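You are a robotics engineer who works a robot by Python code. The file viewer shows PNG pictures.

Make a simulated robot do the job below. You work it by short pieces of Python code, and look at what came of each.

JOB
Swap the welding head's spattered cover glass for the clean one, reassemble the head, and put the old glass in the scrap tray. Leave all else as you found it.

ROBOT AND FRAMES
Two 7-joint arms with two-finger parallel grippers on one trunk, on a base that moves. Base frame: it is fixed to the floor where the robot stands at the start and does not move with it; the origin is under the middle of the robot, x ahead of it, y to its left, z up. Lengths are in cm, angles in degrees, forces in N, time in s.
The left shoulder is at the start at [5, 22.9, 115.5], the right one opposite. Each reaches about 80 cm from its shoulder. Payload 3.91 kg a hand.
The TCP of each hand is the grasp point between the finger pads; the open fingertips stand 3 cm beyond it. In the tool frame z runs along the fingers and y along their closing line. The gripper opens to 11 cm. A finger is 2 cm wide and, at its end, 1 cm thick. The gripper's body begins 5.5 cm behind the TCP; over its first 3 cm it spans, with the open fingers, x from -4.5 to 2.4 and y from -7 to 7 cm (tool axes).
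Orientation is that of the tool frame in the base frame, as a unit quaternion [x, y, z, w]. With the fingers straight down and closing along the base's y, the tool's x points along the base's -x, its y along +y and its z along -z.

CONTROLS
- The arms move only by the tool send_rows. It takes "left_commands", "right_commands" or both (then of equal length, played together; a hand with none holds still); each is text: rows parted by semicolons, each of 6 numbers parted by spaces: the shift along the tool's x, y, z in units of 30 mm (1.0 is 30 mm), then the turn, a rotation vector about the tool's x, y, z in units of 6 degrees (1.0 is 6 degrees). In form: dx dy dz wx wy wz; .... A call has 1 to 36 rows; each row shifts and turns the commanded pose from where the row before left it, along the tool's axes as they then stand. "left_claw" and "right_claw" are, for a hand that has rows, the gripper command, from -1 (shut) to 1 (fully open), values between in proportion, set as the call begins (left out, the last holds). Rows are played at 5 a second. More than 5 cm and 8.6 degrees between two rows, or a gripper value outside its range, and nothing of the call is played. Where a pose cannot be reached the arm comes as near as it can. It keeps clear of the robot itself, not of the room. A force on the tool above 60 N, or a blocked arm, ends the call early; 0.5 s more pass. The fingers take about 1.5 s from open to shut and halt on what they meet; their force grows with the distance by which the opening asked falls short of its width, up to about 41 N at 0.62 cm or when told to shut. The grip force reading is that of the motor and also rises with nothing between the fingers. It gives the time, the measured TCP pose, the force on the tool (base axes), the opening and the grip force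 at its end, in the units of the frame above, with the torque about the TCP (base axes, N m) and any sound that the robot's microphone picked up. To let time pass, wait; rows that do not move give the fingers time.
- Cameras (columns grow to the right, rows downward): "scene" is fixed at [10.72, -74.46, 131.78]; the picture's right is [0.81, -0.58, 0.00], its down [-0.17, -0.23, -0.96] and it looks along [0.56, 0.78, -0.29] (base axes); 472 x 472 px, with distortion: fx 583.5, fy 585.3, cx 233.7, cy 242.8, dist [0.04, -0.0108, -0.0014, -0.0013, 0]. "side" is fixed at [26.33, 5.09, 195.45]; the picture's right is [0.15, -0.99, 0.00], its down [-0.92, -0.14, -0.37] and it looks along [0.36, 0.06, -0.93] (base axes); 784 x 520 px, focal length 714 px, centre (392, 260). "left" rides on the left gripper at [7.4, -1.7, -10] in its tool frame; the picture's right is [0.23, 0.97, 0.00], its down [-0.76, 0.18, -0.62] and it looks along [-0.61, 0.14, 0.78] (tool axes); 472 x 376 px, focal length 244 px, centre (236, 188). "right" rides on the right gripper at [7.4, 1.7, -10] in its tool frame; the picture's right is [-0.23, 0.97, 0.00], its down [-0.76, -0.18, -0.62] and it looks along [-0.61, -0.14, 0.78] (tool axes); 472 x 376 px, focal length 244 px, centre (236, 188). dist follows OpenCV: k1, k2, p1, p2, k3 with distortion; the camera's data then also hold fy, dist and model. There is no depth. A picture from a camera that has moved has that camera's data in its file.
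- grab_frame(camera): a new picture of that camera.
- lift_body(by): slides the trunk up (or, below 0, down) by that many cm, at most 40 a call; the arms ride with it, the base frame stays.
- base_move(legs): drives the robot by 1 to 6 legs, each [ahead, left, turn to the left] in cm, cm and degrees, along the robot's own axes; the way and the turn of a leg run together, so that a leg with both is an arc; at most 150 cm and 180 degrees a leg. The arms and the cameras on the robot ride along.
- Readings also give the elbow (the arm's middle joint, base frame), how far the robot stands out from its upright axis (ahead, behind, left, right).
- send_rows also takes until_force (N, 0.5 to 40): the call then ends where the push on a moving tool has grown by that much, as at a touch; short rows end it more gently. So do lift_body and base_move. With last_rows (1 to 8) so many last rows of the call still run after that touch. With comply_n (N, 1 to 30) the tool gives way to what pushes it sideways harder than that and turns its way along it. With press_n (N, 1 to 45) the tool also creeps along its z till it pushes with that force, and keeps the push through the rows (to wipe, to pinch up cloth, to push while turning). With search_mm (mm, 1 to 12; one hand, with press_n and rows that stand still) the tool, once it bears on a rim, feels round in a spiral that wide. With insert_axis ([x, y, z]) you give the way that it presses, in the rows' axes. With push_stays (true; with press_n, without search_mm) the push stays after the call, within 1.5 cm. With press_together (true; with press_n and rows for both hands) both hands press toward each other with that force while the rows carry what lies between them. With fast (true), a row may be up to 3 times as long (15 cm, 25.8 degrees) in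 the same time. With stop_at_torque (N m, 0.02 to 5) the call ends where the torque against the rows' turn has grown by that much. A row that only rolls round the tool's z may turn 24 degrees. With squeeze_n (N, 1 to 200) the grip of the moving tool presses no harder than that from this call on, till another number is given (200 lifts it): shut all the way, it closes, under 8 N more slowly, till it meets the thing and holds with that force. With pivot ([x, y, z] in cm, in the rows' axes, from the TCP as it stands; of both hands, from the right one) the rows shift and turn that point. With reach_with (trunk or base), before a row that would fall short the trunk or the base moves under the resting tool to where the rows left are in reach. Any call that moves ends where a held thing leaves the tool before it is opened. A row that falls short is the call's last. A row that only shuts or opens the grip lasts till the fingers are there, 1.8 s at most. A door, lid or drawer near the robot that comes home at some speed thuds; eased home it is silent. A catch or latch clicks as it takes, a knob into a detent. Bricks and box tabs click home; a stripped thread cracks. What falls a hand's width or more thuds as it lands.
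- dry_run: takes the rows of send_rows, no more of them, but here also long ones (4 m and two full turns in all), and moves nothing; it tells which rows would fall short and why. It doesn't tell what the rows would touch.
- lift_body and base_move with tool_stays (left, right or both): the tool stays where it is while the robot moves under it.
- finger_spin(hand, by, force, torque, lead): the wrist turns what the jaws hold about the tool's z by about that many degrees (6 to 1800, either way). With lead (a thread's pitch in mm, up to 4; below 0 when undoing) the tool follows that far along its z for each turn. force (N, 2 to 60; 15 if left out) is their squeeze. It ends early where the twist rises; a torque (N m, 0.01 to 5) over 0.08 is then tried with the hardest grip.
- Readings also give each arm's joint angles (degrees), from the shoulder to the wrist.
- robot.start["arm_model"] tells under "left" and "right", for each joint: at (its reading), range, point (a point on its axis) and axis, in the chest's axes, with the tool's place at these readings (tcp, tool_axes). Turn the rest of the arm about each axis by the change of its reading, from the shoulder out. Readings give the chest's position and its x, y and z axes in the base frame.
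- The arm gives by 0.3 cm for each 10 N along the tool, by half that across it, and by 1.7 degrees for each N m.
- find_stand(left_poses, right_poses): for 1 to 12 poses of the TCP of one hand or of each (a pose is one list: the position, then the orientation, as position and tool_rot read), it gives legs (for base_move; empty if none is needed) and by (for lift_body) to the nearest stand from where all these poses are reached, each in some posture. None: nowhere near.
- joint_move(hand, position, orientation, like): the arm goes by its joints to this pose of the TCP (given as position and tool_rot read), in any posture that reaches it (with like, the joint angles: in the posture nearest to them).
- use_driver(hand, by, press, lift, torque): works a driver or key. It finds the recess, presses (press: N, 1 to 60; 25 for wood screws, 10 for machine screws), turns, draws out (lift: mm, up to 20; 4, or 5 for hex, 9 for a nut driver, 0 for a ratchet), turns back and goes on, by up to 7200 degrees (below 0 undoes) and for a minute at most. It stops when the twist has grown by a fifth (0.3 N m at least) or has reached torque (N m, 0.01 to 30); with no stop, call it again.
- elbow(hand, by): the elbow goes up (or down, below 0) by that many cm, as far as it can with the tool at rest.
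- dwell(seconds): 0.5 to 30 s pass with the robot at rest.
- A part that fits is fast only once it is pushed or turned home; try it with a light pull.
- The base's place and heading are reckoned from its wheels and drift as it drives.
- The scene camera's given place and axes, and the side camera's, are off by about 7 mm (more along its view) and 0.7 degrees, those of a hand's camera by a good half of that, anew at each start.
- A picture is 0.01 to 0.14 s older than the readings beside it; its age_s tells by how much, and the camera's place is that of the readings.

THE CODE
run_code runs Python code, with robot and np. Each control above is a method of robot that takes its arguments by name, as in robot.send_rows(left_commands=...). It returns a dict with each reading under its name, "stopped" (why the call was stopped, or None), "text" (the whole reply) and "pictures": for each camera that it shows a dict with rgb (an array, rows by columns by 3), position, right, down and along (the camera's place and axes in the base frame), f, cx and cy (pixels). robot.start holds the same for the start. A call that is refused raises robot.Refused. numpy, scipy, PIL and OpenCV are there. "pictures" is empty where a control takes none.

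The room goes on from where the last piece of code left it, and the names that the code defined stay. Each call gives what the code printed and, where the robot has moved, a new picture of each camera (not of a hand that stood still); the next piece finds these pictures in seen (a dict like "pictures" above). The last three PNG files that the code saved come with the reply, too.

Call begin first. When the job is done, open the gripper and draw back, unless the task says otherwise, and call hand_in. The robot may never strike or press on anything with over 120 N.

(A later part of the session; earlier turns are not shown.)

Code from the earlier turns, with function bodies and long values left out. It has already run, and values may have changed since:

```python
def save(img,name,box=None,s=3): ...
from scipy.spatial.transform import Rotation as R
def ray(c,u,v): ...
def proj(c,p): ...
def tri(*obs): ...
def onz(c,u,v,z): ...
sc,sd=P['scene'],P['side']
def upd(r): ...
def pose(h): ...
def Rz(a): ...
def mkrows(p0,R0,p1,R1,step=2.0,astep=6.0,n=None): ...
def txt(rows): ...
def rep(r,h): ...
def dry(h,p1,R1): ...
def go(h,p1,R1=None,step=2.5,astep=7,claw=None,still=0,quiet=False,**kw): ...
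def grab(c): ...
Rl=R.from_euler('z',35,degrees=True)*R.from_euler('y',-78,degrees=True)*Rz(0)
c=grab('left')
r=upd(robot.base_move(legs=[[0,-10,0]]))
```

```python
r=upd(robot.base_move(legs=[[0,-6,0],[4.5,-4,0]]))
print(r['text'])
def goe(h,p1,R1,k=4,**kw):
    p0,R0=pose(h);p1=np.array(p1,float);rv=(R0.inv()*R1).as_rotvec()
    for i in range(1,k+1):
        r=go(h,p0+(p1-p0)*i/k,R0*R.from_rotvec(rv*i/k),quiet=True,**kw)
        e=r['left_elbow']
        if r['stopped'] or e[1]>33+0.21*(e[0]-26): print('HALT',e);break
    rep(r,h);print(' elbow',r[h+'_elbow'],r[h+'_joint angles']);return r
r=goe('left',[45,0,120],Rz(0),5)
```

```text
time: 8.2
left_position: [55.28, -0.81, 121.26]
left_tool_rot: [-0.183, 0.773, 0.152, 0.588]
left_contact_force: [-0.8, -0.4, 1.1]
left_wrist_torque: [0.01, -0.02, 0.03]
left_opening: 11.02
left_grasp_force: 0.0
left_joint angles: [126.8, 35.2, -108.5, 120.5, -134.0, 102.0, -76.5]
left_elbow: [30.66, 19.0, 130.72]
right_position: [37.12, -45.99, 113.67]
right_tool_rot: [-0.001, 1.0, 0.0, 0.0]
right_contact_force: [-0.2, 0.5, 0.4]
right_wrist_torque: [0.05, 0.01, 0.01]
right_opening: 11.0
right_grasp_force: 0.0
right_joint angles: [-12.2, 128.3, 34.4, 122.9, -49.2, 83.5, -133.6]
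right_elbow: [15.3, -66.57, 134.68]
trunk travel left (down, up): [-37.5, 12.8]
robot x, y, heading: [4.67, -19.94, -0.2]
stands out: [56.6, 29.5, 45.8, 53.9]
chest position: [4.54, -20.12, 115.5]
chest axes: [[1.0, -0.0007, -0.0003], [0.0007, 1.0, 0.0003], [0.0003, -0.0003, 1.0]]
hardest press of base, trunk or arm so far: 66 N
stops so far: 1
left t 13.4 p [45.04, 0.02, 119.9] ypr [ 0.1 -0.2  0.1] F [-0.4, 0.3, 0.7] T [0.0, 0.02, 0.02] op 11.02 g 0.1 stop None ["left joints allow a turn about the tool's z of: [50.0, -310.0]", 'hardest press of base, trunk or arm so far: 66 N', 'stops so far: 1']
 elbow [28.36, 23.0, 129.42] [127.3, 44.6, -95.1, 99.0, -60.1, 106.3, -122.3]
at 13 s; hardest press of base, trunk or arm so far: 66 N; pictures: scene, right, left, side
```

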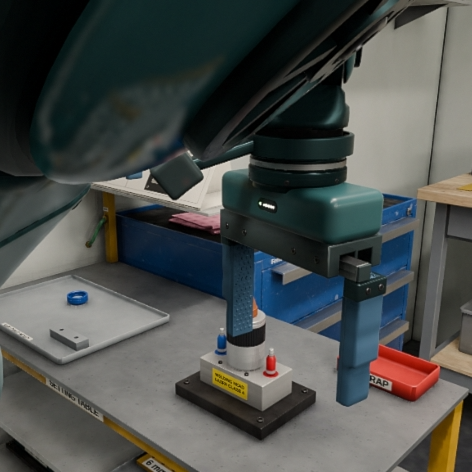

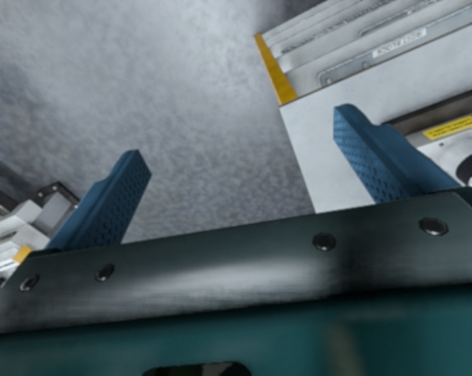

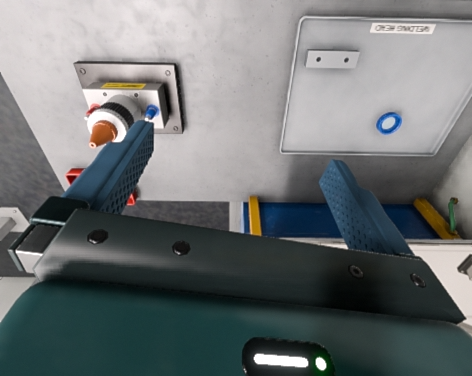

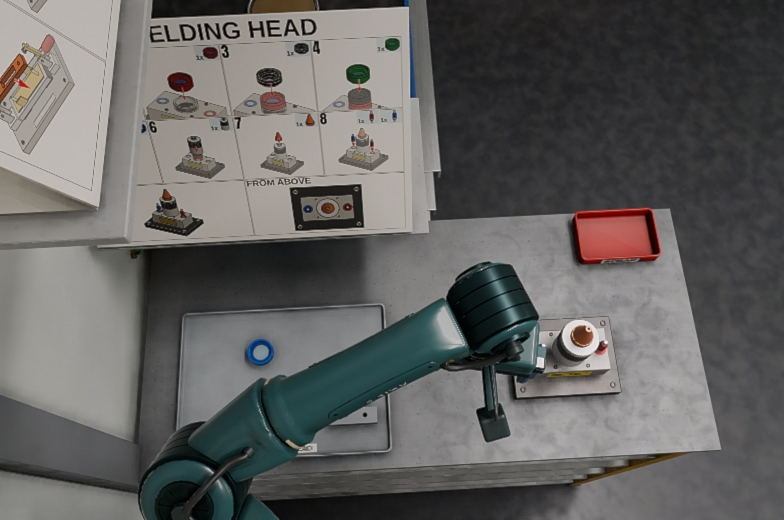

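```python
r=go('right',[44,-46,113.7],Rz(0));print(r['right_elbow'])
V={}
r=goe('left',[53,-15,113],Rz(12),2,still=2)
V['a']=grab('left');save(V['a']['rgb'],'a.png',(120,0,360,240),4)
r=goe('left',[54,-15,113],Rz(102),3,still=2)
V['b']=grab('left');save(V['b']['rgb'],'b.png',(120,0,360,240),4)
```

```text
right t 14.4 p [43.81, -46.01, 113.68] ypr [0.1 0.1 0. ] F [0.0, -0.3, 0.6] T [0.03, 0.0, -0.01] op 11.0 g 0.1 stop None ["right joints allow a turn about the tool's z of: [320.0, -40.0]", 'hardest press of base, trunk or arm so far: 66 N', 'stops so far: 1']
[19.67, -63.78, 135.77]
left t 17.5 p [53.11, -14.86, 112.78] ypr [11.9 -0.1  0.2] F [-0.4, -0.1, 0.3] T [-0.02, 0.0, -0.03] op 11.02 g 0.0 stop None ["left joints allow a turn about the tool's z of: [60.0, -300.0]", 'hardest press of base, trunk or arm so far: 66 N', 'stops so far: 1']
 elbow [36.59, 9.96, 128.72] [116.4, 17.2, -98.9, 78.4, -65.4, 94.5, -107.8]
left t 21.9 p [54.07, -14.96, 112.95] ypr [ 1.02e+02  2.00e-01 -1.00e-01] F [0.0, 0.7, 0.8] T [0.01, 0.0, -0.01] op 11.02 g 0.1 stop None ["left joints allow a turn about the tool's z of: [150.0, -210.0]", 'hardest press of base, trunk or arm so far: 66 N', 'stops so far: 1']
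 elbow [35.34, 8.78, 131.56] [123.7, 14.2, -111.4, 75.6, -55.6, 87.6, -23.4]
at 22 s; hardest press of base, trunk or arm so far: 66 N; pictures: scene, right, left, side, a.png, b.png
```

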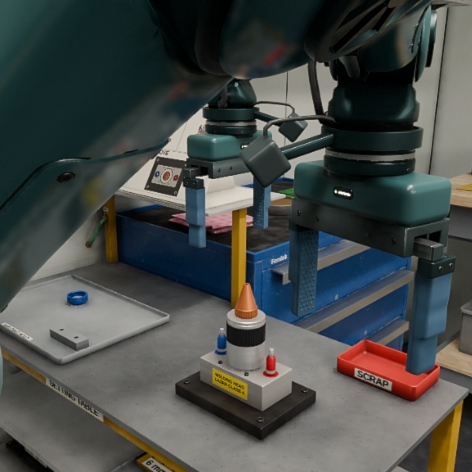

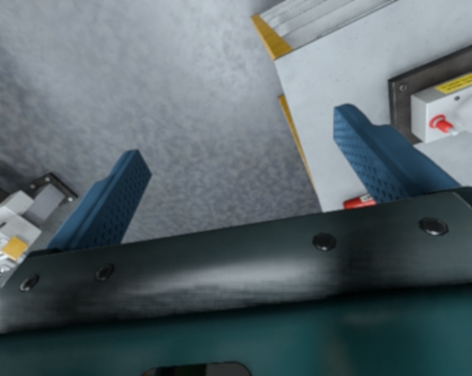

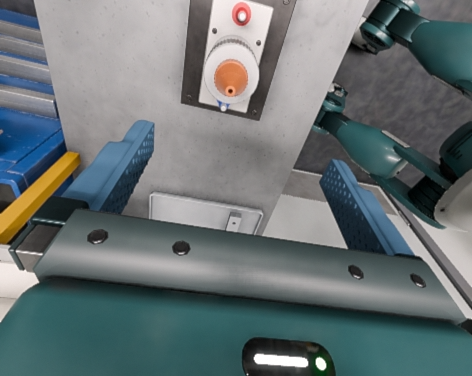

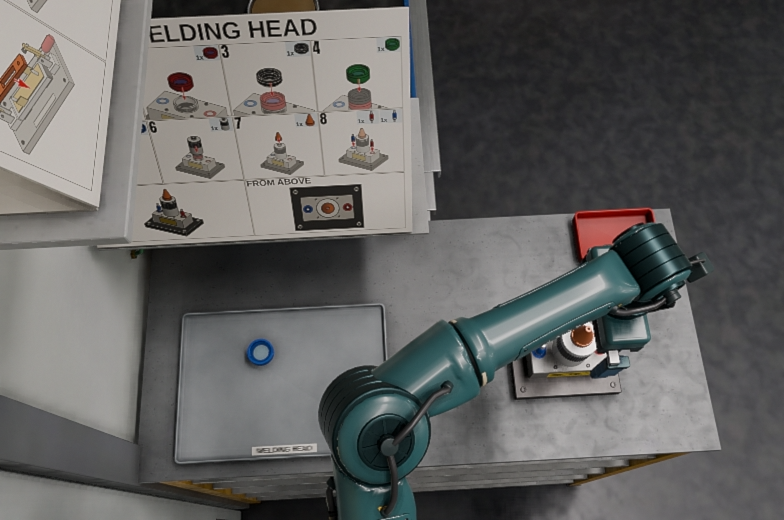

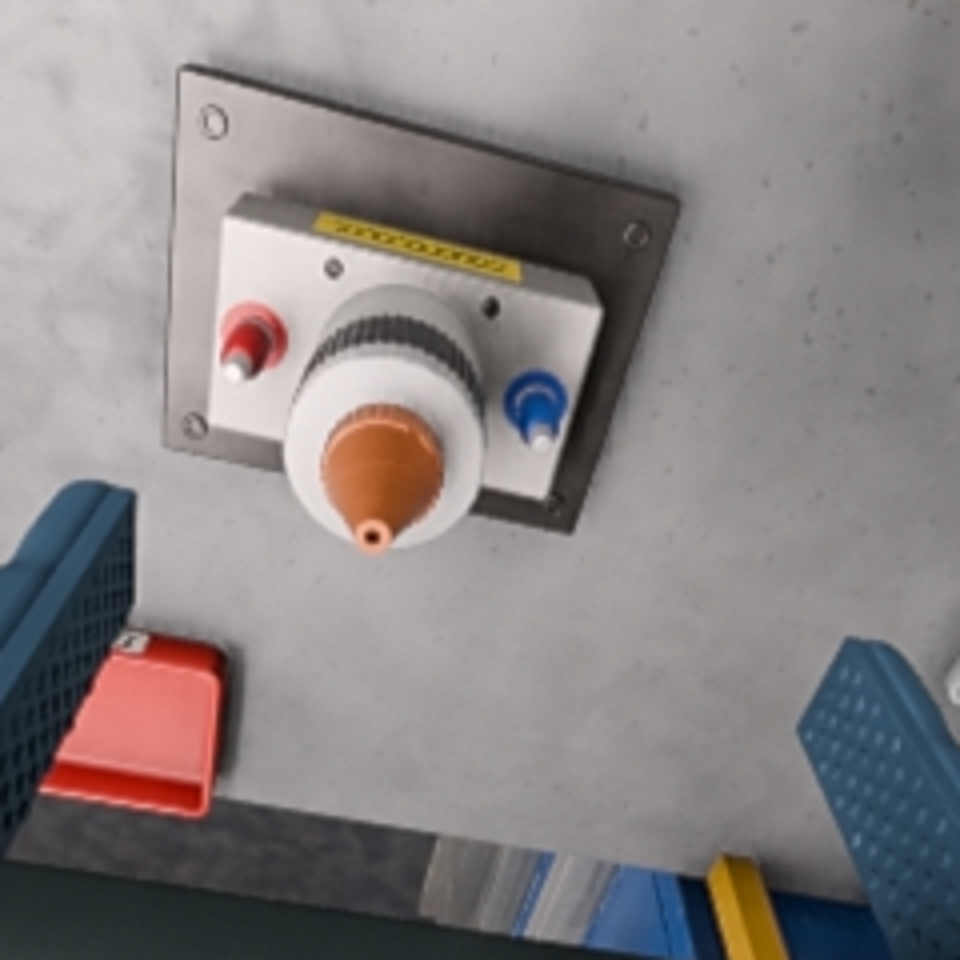

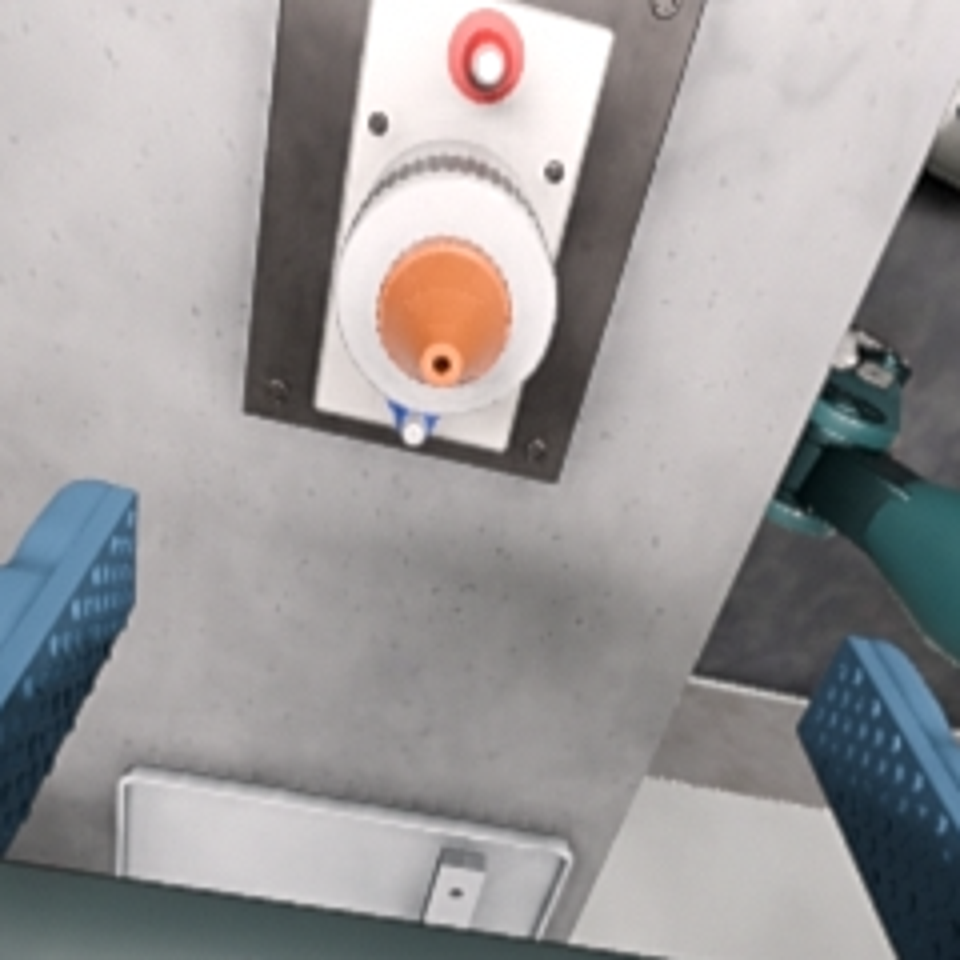

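```python
r=goe('left',[54,-17,110.5],Rz(192),3,still=2)
V['c']=grab('left');save(V['c']['rgb'],'a.png',(120,0,360,240),4)
r=goe('left',[52,-11,116],Rz(140),2,still=2)
V['d']=grab('left');save(V['d']['rgb'],'b.png',(120,0,360,240),4)
r=goe('left',[52,-15,110],Rz(-35),4,still=2)
V['e']=grab('left');save(V['e']['rgb'],'c.png',(120,0,360,240),4)
```

```text
left t 26.5 p [54.1, -17.07, 110.36] ypr [-167.9    0.    -0.3] F [-0.2, 0.2, -0.7] T [0.0, 0.01, -0.02] op 11.02 g 0.0 stop None ["left joints allow a turn about the tool's z of: [240.0, -120.0]", 'hardest press of base, trunk or arm so far: 66 N', 'stops so far: 1']
 elbow [33.96, 4.73, 134.64] [129.5, 7.0, -125.3, 75.4, -43.8, 78.0, 62.6]
left t 29.2 p [52.13, -11.04, 116.08] ypr [ 1.401e+02 -2.000e-01  1.000e-01] F [-0.2, -0.2, 0.3] T [0.0, 0.0, -0.01] op 11.02 g 0.1 stop None ["left joints allow a turn about the tool's z of: [190.0, -180.0]", 'hardest press of base, trunk or arm so far: 66 N', 'stops so far: 1']
 elbow [32.36, 11.3, 134.66] [132.2, 19.5, -116.8, 81.1, -49.6, 88.2, 11.5]
left t 37.1 p [52.17, -15.11, 109.99] ypr [-35.    0.2  -0.2] F [-0.1, 0.5, -0.4] T [-0.02, 0.01, 0.02] op 11.02 g 0.0 stop None ["left joints allow a turn about the tool's z of: [20.0, -350.0]", 'hardest press of base, trunk or arm so far: 66 N', 'stops so far: 1']
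 elbow [37.41, 11.12, 126.23] [111.3, 19.0, -95.3, 83.1, -69.9, 94.2, -151.0]
at 37 s; hardest press of base, trunk or arm so far: 66 N; pictures: scene, left, side, a.png, b.png, c.png
```

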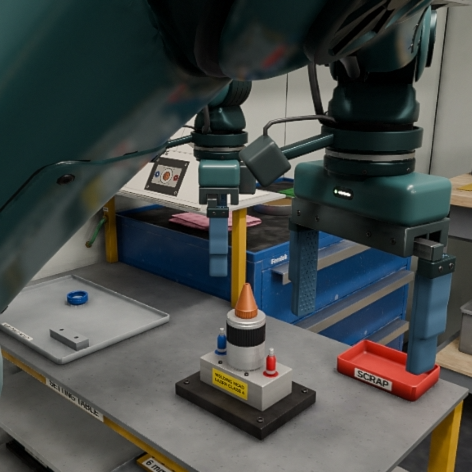

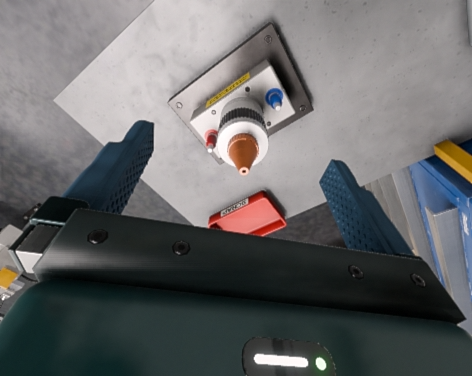

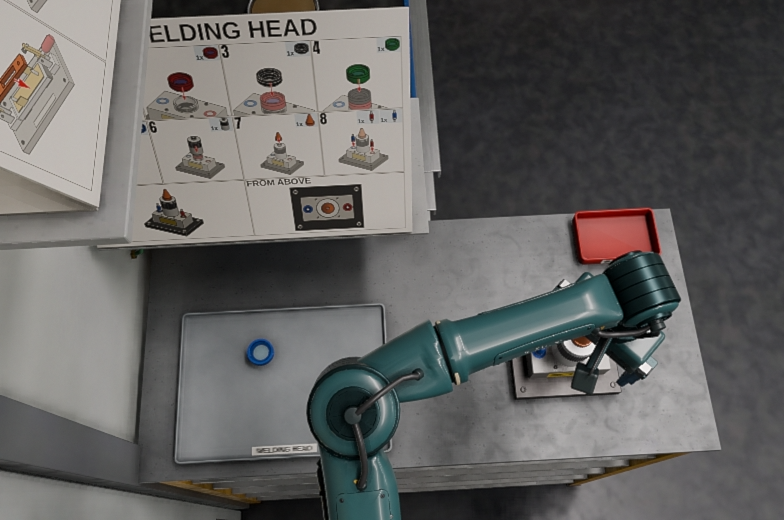

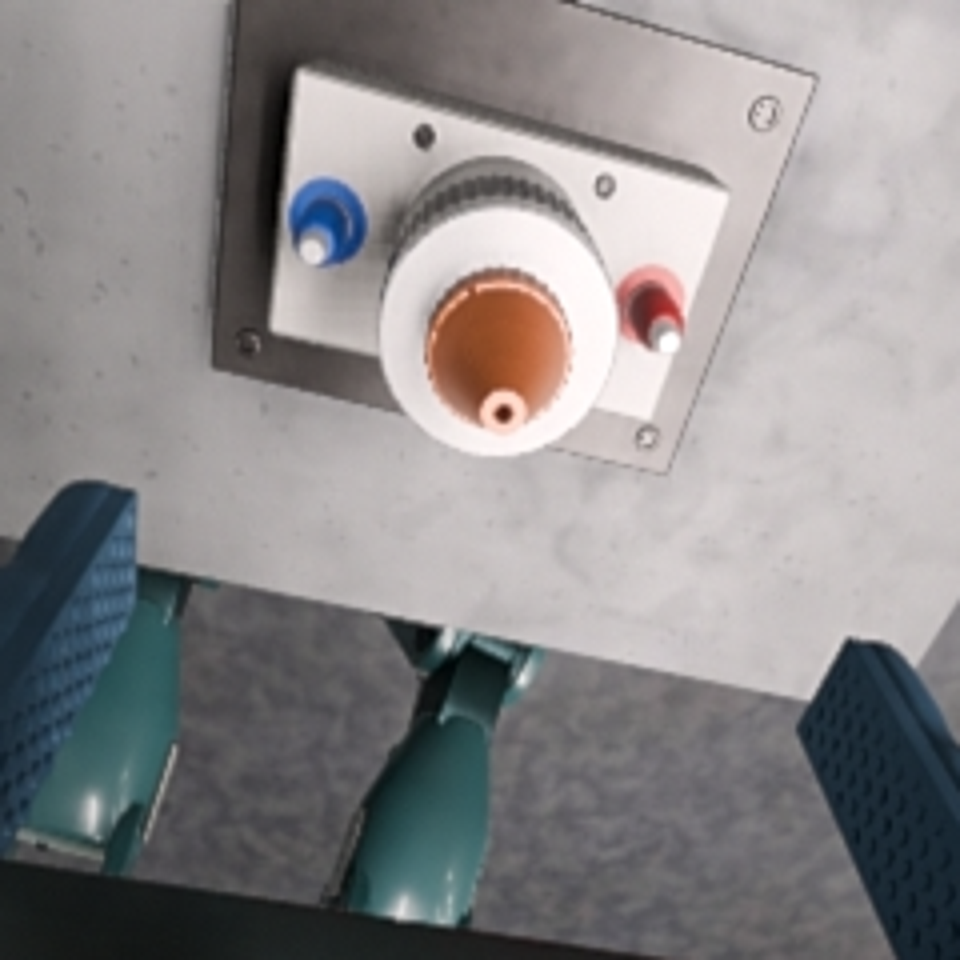

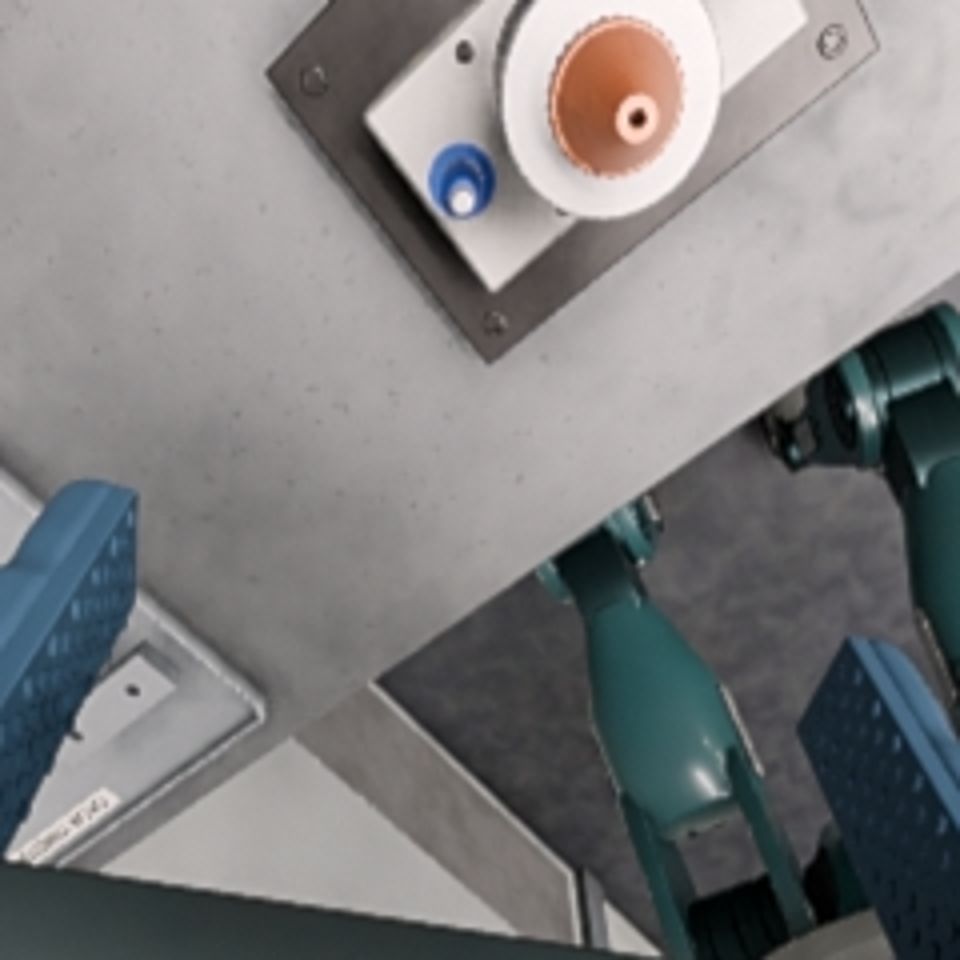

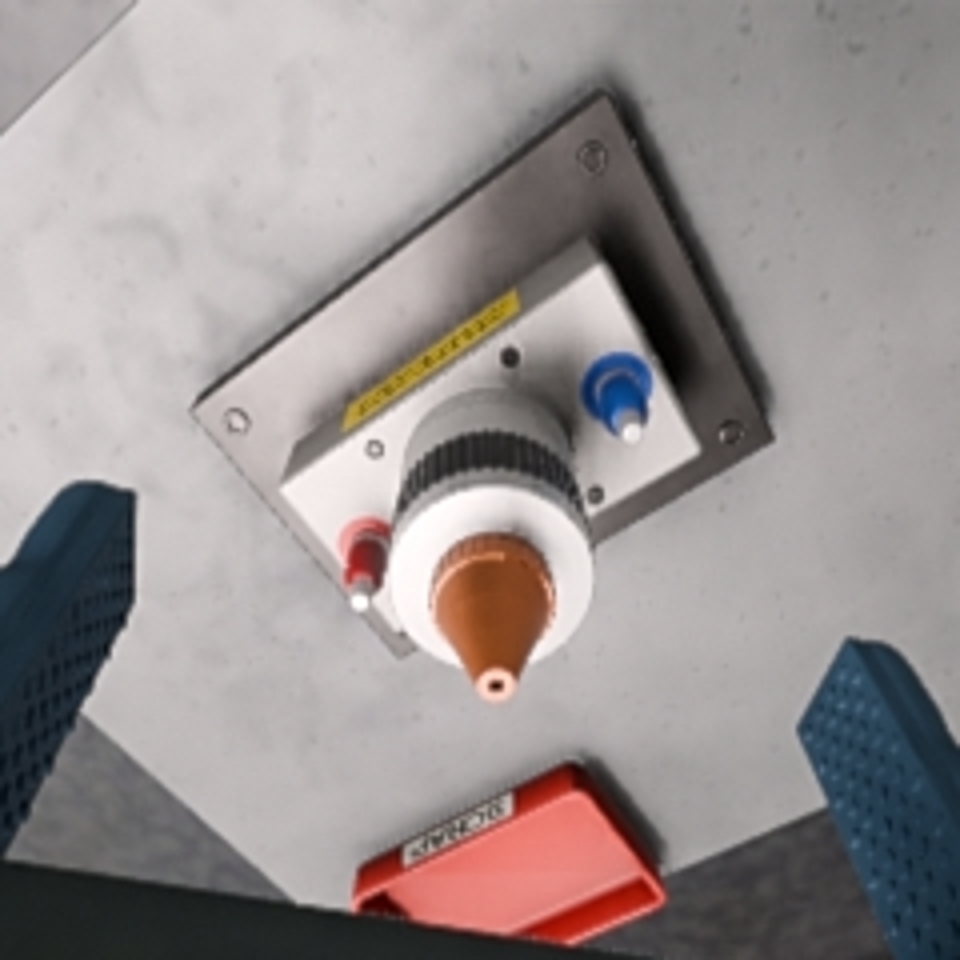

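```python
from scipy.optimize import least_squares
O={'a':dict(N=(372,537),RP=(234,372),BP=(541,440),sNR=(334,267),sNL=(491,307),pNR=(214,121),pNL=(636,233),pFR=(194,425)),
'b':dict(N=(441,364),RP=(488,66),BP=(413,433),sFR=(378,123),sNR=(554,172),pFL=(277,392),pNL=(537,450)),
'c':dict(N=(503,413),BP=(313,251),RP=(666,341),sFL=(424,135),sFR=(605,186),pFR=(764,114),pNL=(248,343),pNR=(647,437)),
'd':dict(N=(637,118),BP=(461,203),sFL=(464,51),pFL=(314,79),pNL=(496,323),pNR=(831,41)),
'e':dict(N=(496,685),RP=(360,601),BP=(630,433),sNR=(375,448),sNL=(510,356),sFL=(596,494),pNR=(236,420),pNL=(593,157),pFL=(731,432))}
def corr(c,x):
    M=np.array([c['right'],c['down'],c['along']]).T
    M2=M@R.from_rotvec(np.radians(x[3:6])).as_matrix()
    d=dict(c);d['position']=c['position']+M@x[:3];d['right'],d['down'],d['along']=M2.T;return d
def bundle(V,O,off=(120,0),s=4):
    names=sorted({n for o in O.values() for n in o})
    X0=np.array([tri(*[(V[k],O[k][n][0]/s+off[0],O[k][n][1]/s+off[1]) for k in O if n in O[k]])[0] for n in names])
    def res(x):
        X=x[6:].reshape(-1,3);e=[]
        for k in O:
            c=corr(V[k],x)
            for n,uv in O[k].items(): e+=list((proj(c,X[names.index(n)])-(np.array(uv)/s+off))/0.5)
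        return np.r_[e,x[:3]/0.3,x[3:6]/0.35]
    so=least_squares(res,np.r_[np.zeros(6),X0.ravel()])
    print('cal',so.x[:6].round(3),'rms px',0.5*np.sqrt(np.mean(so.fun[:-6]**2)))
    F={n:so.x[6+3*i:9+3*i] for i,n in enumerate(names)}
    for i,n in enumerate(names):print(n,F[n].round(2),X0[i])
    return so.x[:6],F
calL,F=bundle(V,O)
print(np.mean([F[n] for n in F if n[0]=='s'],0),np.mean([F[n] for n in F if n[0]=='p'],0),(F['RP']+F['BP'])/2)
d=F['pNL']-F['pNR']+F['pFL']-F['pFR'];print(np.degrees(np.arctan2(-d[0],d[1])))
```

```text
cal [-0.453 -0.3   -0.29  -0.034  0.095 -0.063] rms px 0.48114994249053444
BP [ 54.83 -12.05  95.04] [ 54.66 -12.21  96.37]
N [ 55.79 -16.38 103.07] [ 55.56 -16.32 104.01]
RP [ 56.74 -20.78  94.99] [ 56.54 -20.46  96.24]
pFL [59.03 -8.77 87.91] [58.55 -9.11 89.78]
pFR [ 61.85 -22.06  87.68] [ 61.47 -21.76  89.33]
pNL [ 49.68 -10.78  87.84] [ 49.77 -11.02  89.59]
pNR [ 52.5  -23.98  87.81] [ 52.52 -23.49  89.52]
sFL [ 57.7  -13.49  91.8 ] [ 57.49 -13.66  93.25]
sFR [ 58.73 -18.24  91.55] [ 58.42 -18.38  93.32]
sNL [ 52.96 -14.55  91.33] [ 52.83 -14.21  93.19]
sNR [ 53.91 -19.26  91.45] [ 53.72 -18.84  92.97]
[ 55.82359707 -16.38524733  91.53261589] [ 55.76555084 -16.40063139  87.81024756] [ 55.78883475 -16.41417249  95.01072885]
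12.026661966198638
at 37 s; hardest press of base, trunk or arm so far: 66 N; pictures: none, as the robot has not moved
```

```python
def rep(r,h):
    e=(R.from_quat(r[h+'_tool_rot'])*R.from_quat([0,1,0,0]).inv()).as_euler('ZYX',degrees=True).round(1).tolist()
    snd=[l for l in r['text'].split('\n') if not l.startswith(('left_','right_','time','trunk','robot x','stands','chest','at ','hardest','stops so','left joints','right joints'))]
    print(h,'t',r['time'],'p',r[h+'_position'],'ypr',e,'F',r.get(h+'_mean force',r[h+'_contact_force']),'T',r[h+'_wrist_torque'],'op',r[h+'_opening'],'g',r[h+'_grasp_force'],'stop',r['stopped'],snd)
r=goe('left',[50,-1,110],Rz(12),2,claw=-0.5)
r=goe('left',[50,-1,93],Rz(12),2,still=2)
r=go('left',[50,-1,88.5],Rz(12),step=0.15,until_force=3)
r=upd(robot.dwell(seconds=1));rep(r,'left')
```

```text
left t 39.6 p [50.14, -1.2, 110.04] ypr [11.7, -0.2, -0.1] F [0.2, -0.2, -0.2] T [-0.02, -0.01, 0.01] op 2.75 g 0.1 stop None []
 elbow [31.1, 22.23, 125.75] [116.7, 42.5, -101.0, 98.5, -69.9, 94.3, -113.5]
left t 42.1 p [50.09, -0.92, 93.05] ypr [12.1, 0.1, 0.4] F [0.04, 0.03, -0.3] T [-0.01, -0.03, -0.03] op 2.75 g 0.0 stop None []
 elbow [33.21, 22.82, 119.19] [100.3, 43.4, -110.0, 103.4, -85.6, 76.1, -109.7]
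left t 48.4 p [49.96, -0.99, 89.01] ypr [12.1, 0.1, 0.0] F [-0.5, -0.1, -1.0] T [-0.01, 0.02, 0.01] op 2.75 g 0.1 stop stopped in row 29 (left hand): the force on the tool changed by as much as was asked; the commanded pose now lies on the row's line, as far along as the tool got ["stopped in row 29 (left hand): the force on the tool changed by as much as was asked; the commanded pose now lies on the row's line, as far along as the tool got"]
left t 49.4 p [49.96, -0.99, 89.02] ypr [12.1, 0.1, 0.0] F [-0.19, -0.19, -0.12] T [0.01, 0.0, -0.02] op 2.75 g 0.0 stop None []
at 49 s; hardest press of base, trunk or arm so far: 66 N; pictures: scene, left, side
```

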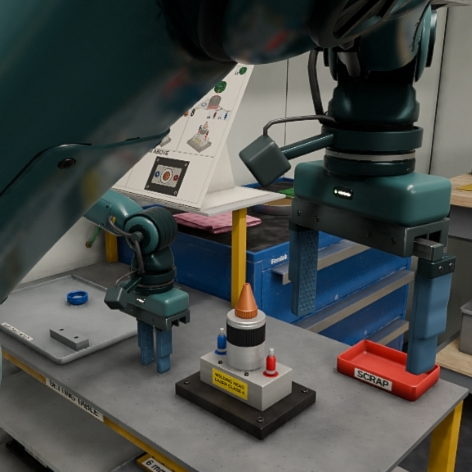

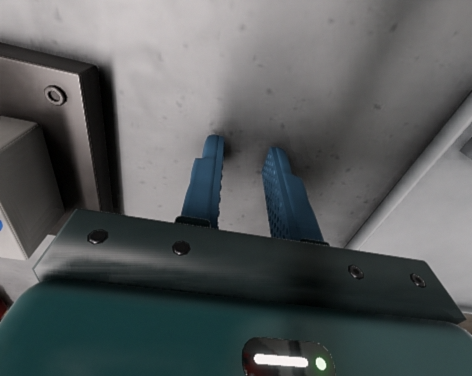

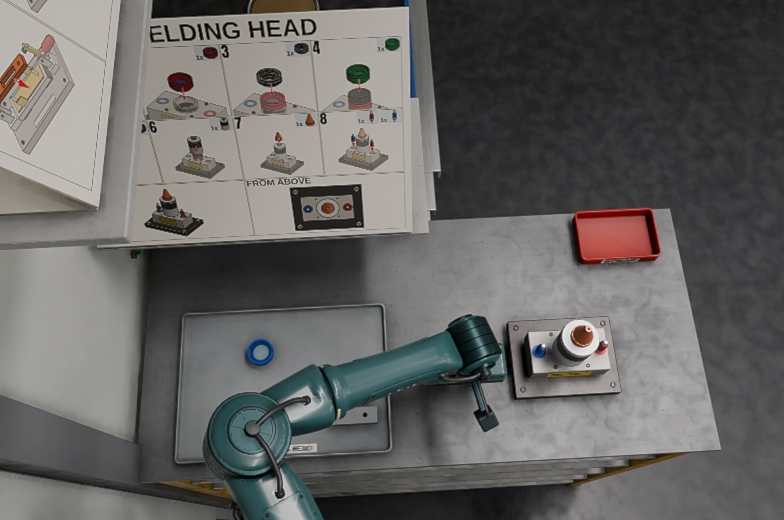

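```python
V['t']=grab('left')
r=goe('left',[50,-1,100],Rz(12),1,claw=0.3)
r=goe('left',[48,14,100],Rz(12),5)
```

```text
left t 50.8 p [49.97, -0.85, 100.08] ypr [12.1, 0.1, -0.1] F [-0.2, 0.2, -0.1] T [0.03, 0.03, 0.03] op 7.2 g 0.0 stop None []
 elbow [31.81, 22.97, 122.29] [107.3, 44.4, -106.7, 103.8, -78.9, 82.8, -110.9]
left t 55.2 p [47.99, 14.0, 99.93] ypr [11.9, 0.3, 0.0] F [-0.5, -0.5, 0.8] T [0.0, 0.03, -0.03] op 7.2 g 0.1 stop None []
 elbow [22.91, 30.49, 120.24] [109.8, 66.6, -109.1, 104.9, -82.4, 87.5, -131.1]
at 55 s; hardest press of base, trunk or arm so far: 66 N; pictures: scene, left, side
```

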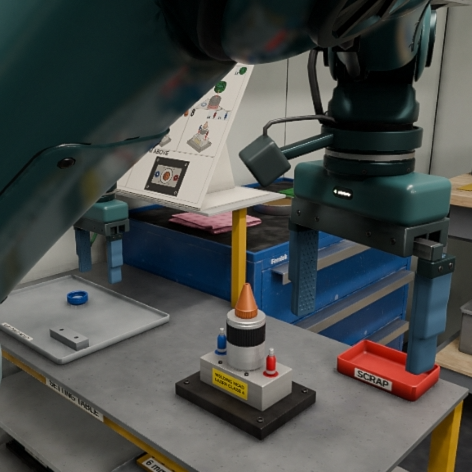

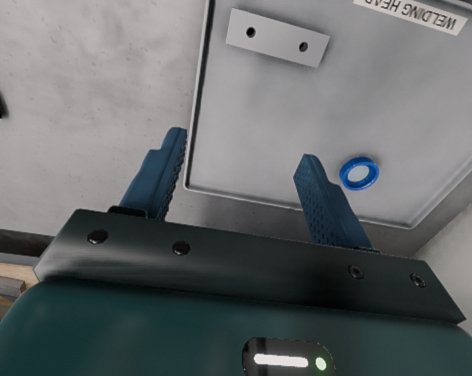

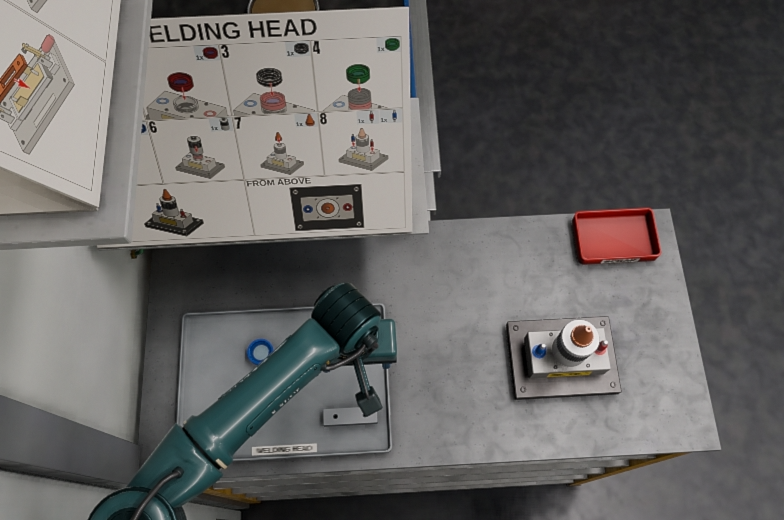

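```python
r=upd(robot.elbow(hand='left',by=14));print(r['left_elbow'],r['left_joint angles'],r['stopped'])
def wall(e): return e[1]*0.978-e[0]*0.208
def goe(h,p1,R1,k=4,**kw):
    p0,R0=pose(h);p1=np.array(p1,float);rv=(R0.inv()*R1).as_rotvec()
    for i in range(1,k+1):
        r=go(h,p0+(p1-p0)*i/k,R0*R.from_rotvec(rv*i/k),quiet=True,**kw)
        e=r['left_elbow']
        if r['stopped'] or wall(e)>27.5: print('HALT',e);break
    rep(r,h);print(' elbow',r[h+'_elbow'],'wall',round(wall(r['left_elbow']),1),r[h+'_joint angles']);return r
r=goe('left',[48,28,98],Rz(12),5,still=2)
V['g1']=grab('left');save(V['g1']['rgb'],'a.png',(160,20,320,180),6)
```

```text
[23.03, 28.19, 127.65] [136.1, 56.8, -145.3, 104.8, -69.7, 71.7, -135.0] None
HALT [18.38, 32.53, 119.27]
left t 61.0 p [48.21, 27.82, 98.19] ypr [12.3, -0.0, 0.5] F [0.13, 0.13, -0.38] T [0.0, 0.02, 0.05] op 7.2 g 0.1 stop None ['the left forearm leant on something, up to 8 N']
 elbow [18.38, 32.53, 119.27] wall 28.0 [117.0, 75.6, -120.0, 90.0, -83.9, 86.3, -155.2]
at 61 s; hardest press of base, trunk or arm so far: 66 N; pictures: scene, left, side, a.png
```

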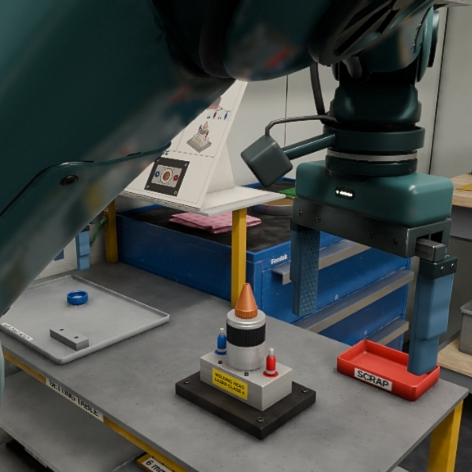

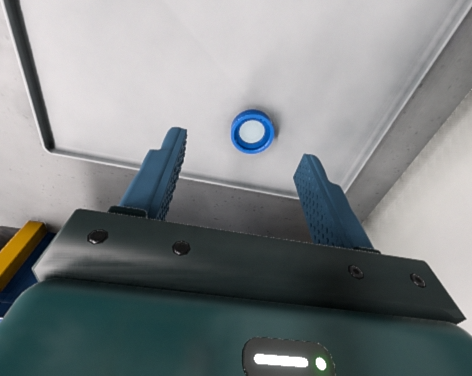

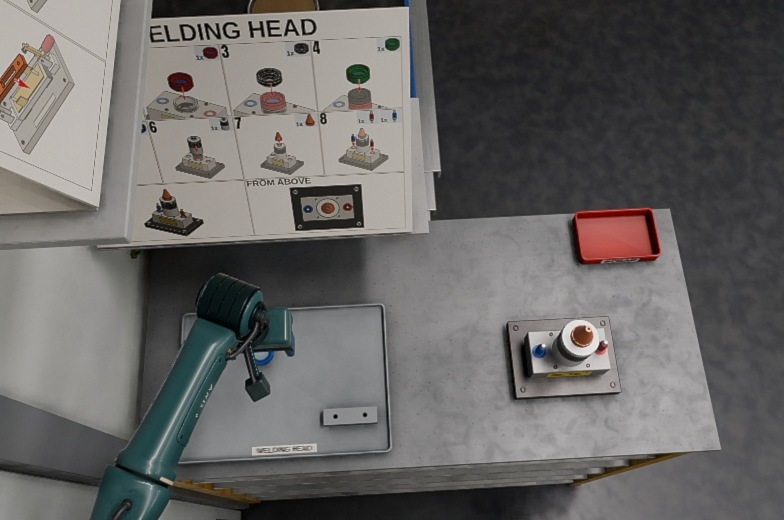

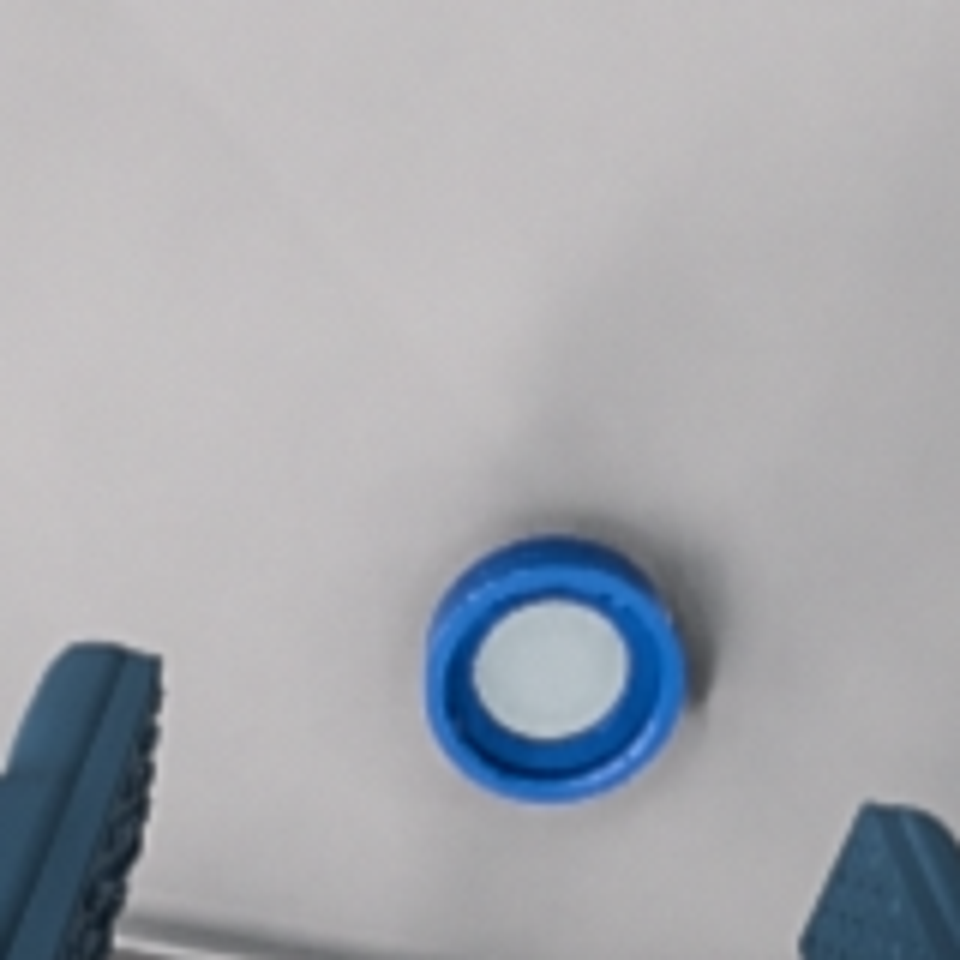

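```python
r=go('left',[48,16,100],Rz(12));print(r['left_elbow'],wall(r['left_elbow']))
def cc(k,X,Y,off=(120,0),s=4): return corr(V[k],calL),X/s+off[0],Y/s+off[1]
for k,X,Y in [('c',390,622),('c',215,580),('d',655,500),('d',765,420),('b',860,335)]:
    for z in (0,10): 
        p=onz(*cc(k,X,Y),z);print(k,p,'to table edge',round(36.68-(p[0]*.9786+p[1]*.2058),1))
print(onz(*cc('d',370,682),0),onz(*cc('d',575,880),0),wall(onz(*cc('d',370,682),0)))
print('table edge',[ (lambda p:round(p[0]*.9786+p[1]*.2058,1))(onz(*cc(k,X,Y),86)) for k,X,Y in [('c',390,617),('d',765,412)]])
```

```text
left t 62.6 p [47.74, 16.18, 99.81] ypr [11.8, -0.3, -0.0] F [-0.3, -0.2, 0.4] T [0.01, -0.01, -0.01] op 7.2 g 0.1 stop None ['the left forearm leant on something, up to 20 N']
[21.61, 31.01, 120.86] 25.832900000000002
c [ -9.09 -34.13   0.  ] to table edge 52.6
c [ -3.27 -32.4   10.  ] to table edge 46.5
c [-13.36  -9.61   0.  ] to table edge 51.7
c [-7.19 -9.91 10.  ] to table edge 45.8
d [ -3.65 -12.42   0.  ] to table edge 42.8
d [  1.35 -12.57  10.  ] to table edge 37.9
d [  0.43 -28.99   0.  ] to table edge 42.2
d [  5.11 -27.82  10.  ] to table edge 37.4
b [  0.67 -12.22   0.  ] to table edge 38.5
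b [  5.33 -13.01  10.  ] to table edge 34.1
[-12.39  37.84   0.  ] [-68.26  26.25   0.  ] 39.58464
table edge [np.float64(36.4), np.float64(36.2)]
at 63 s; hardest press of base, trunk or arm so far: 66 N; pictures: scene, left, side
```

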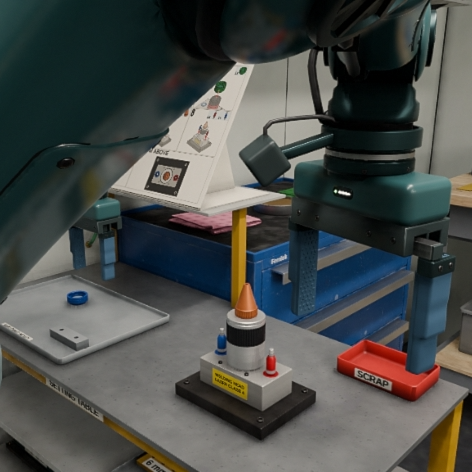

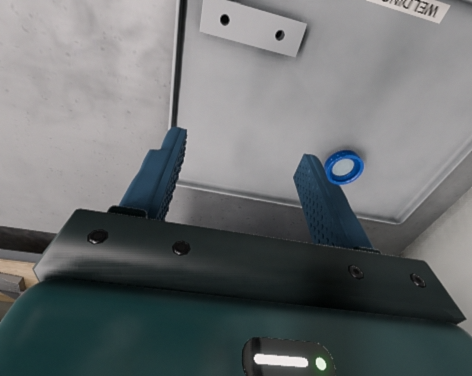

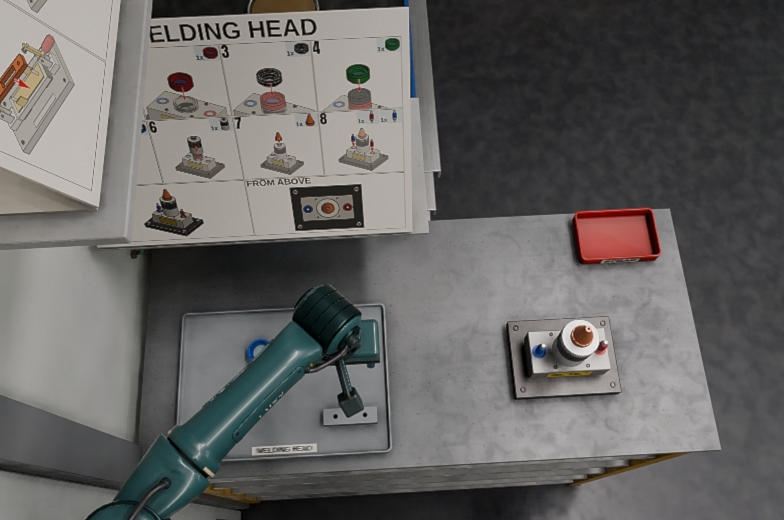

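```python
print(r['stands out'],r['robot x, y, heading'])
r=upd(robot.base_move(legs=[[1.5,-7,0]]));rep(r,'left')
r=go('left',[47,-3,108],Rz(12));print(r['left_elbow'],wall(r['left_elbow']))
r=upd(robot.base_move(legs=[[1.8,0,12]]));rep(r,'left');print(r['robot x, y, heading'],r['left_elbow'],wall(r['left_elbow']),r['right_position'],r['right_elbow'])
```

```text
[47.9, 29.5, 57.8, 51.2] [4.7, -19.96, -0.2]
left t 64.1 p [49.12, 9.13, 99.91] ypr [11.8, -0.3, -0.0] F [0.5, 0.6, -0.2] T [0.01, 0.03, 0.03] op 7.2 g 0.1 stop None []
left t 65.8 p [47.17, -2.9, 108.09] ypr [11.9, 0.3, 0.1] F [-0.4, 0.3, -0.5] T [-0.05, -0.03, 0.01] op 7.2 g 0.1 stop None []
[27.65, 19.88, 125.71] 13.691439999999997
left t 67.2 p [43.06, 5.32, 107.84] ypr [24.0, 0.4, -0.0] F [-0.2, -0.1, 0.3] T [0.0, 0.02, 0.02] op 7.2 g 0.1 stop None []
[7.59, -27.07, 11.9] [19.39, 23.46, 125.83] 18.91076 [51.79, -43.93, 113.86] [32.16, -66.49, 136.47]
at 67 s; hardest press of base, trunk or arm so far: 66 N; pictures: scene, right, left, side
```

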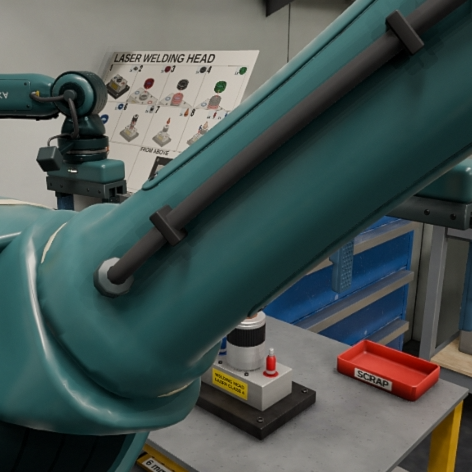

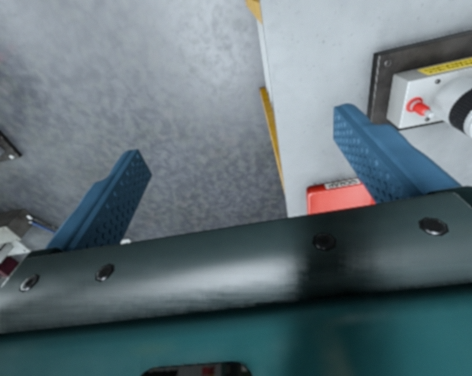

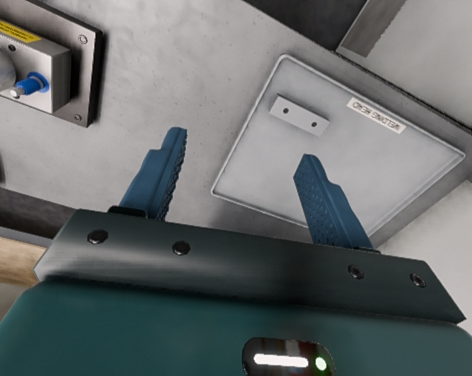

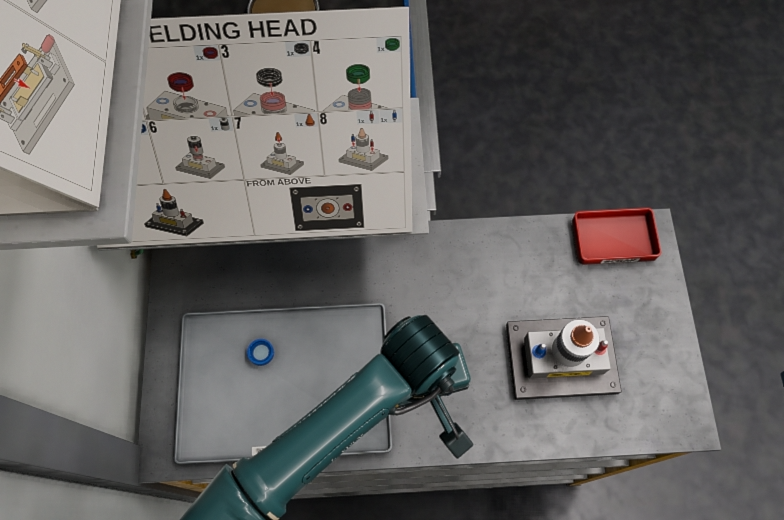

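```python
def goe(h,p1,R1,k=4,lim=23.5,**kw):
    p0,R0=pose(h);p1=np.array(p1,float);rv=(R0.inv()*R1).as_rotvec()
    for i in range(1,k+1):
        r=go(h,p0+(p1-p0)*i/k,R0*R.from_rotvec(rv*i/k),quiet=True,**kw)
        e=r['left_elbow']
        if r['stopped'] or wall(e)>lim or 'leant' in r['text']: print('HALT',e);break
    rep(r,h);print(' elbow',r[h+'_elbow'],'wall',round(wall(r['left_elbow']),1),r[h+'_joint angles']);return r
r=goe('left',[48,-2,112],Rz(100),3)
r=goe('left',[46,3,112],R.from_euler('z',110,degrees=True)*R.from_euler('y',-45,degrees=True)*Rz(0),3,still=2)
V['w']=grab('left');save(V['w']['rgb'][::-1,::-1].copy(),'a.png',None,2.5)
```

```text
left t 70.9 p [48.08, -1.91, 112.21] ypr [100.2, -0.0, 0.2] F [0.2, -0.1, -0.2] T [-0.01, -0.01, -0.03] op 7.2 g 0.2 stop None []
 elbow [25.25, 17.68, 130.95] wall 12.0 [127.5, 36.5, -112.1, 98.5, -60.6, 87.9, -36.1]
left t 74.3 p [46.06, 2.98, 111.89] ypr [109.8, -45.0, -0.0] F [0.22, -0.37, -0.23] T [0.01, -0.01, -0.02] op 7.2 g 0.0 stop None []
 elbow [29.26, 9.38, 134.75] wall 3.1 [130.7, 18.2, -126.9, 95.0, -69.9, 110.8, -25.6]
at 74 s; hardest press of base, trunk or arm so far: 66 N; pictures: scene, left, side, a.png
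```

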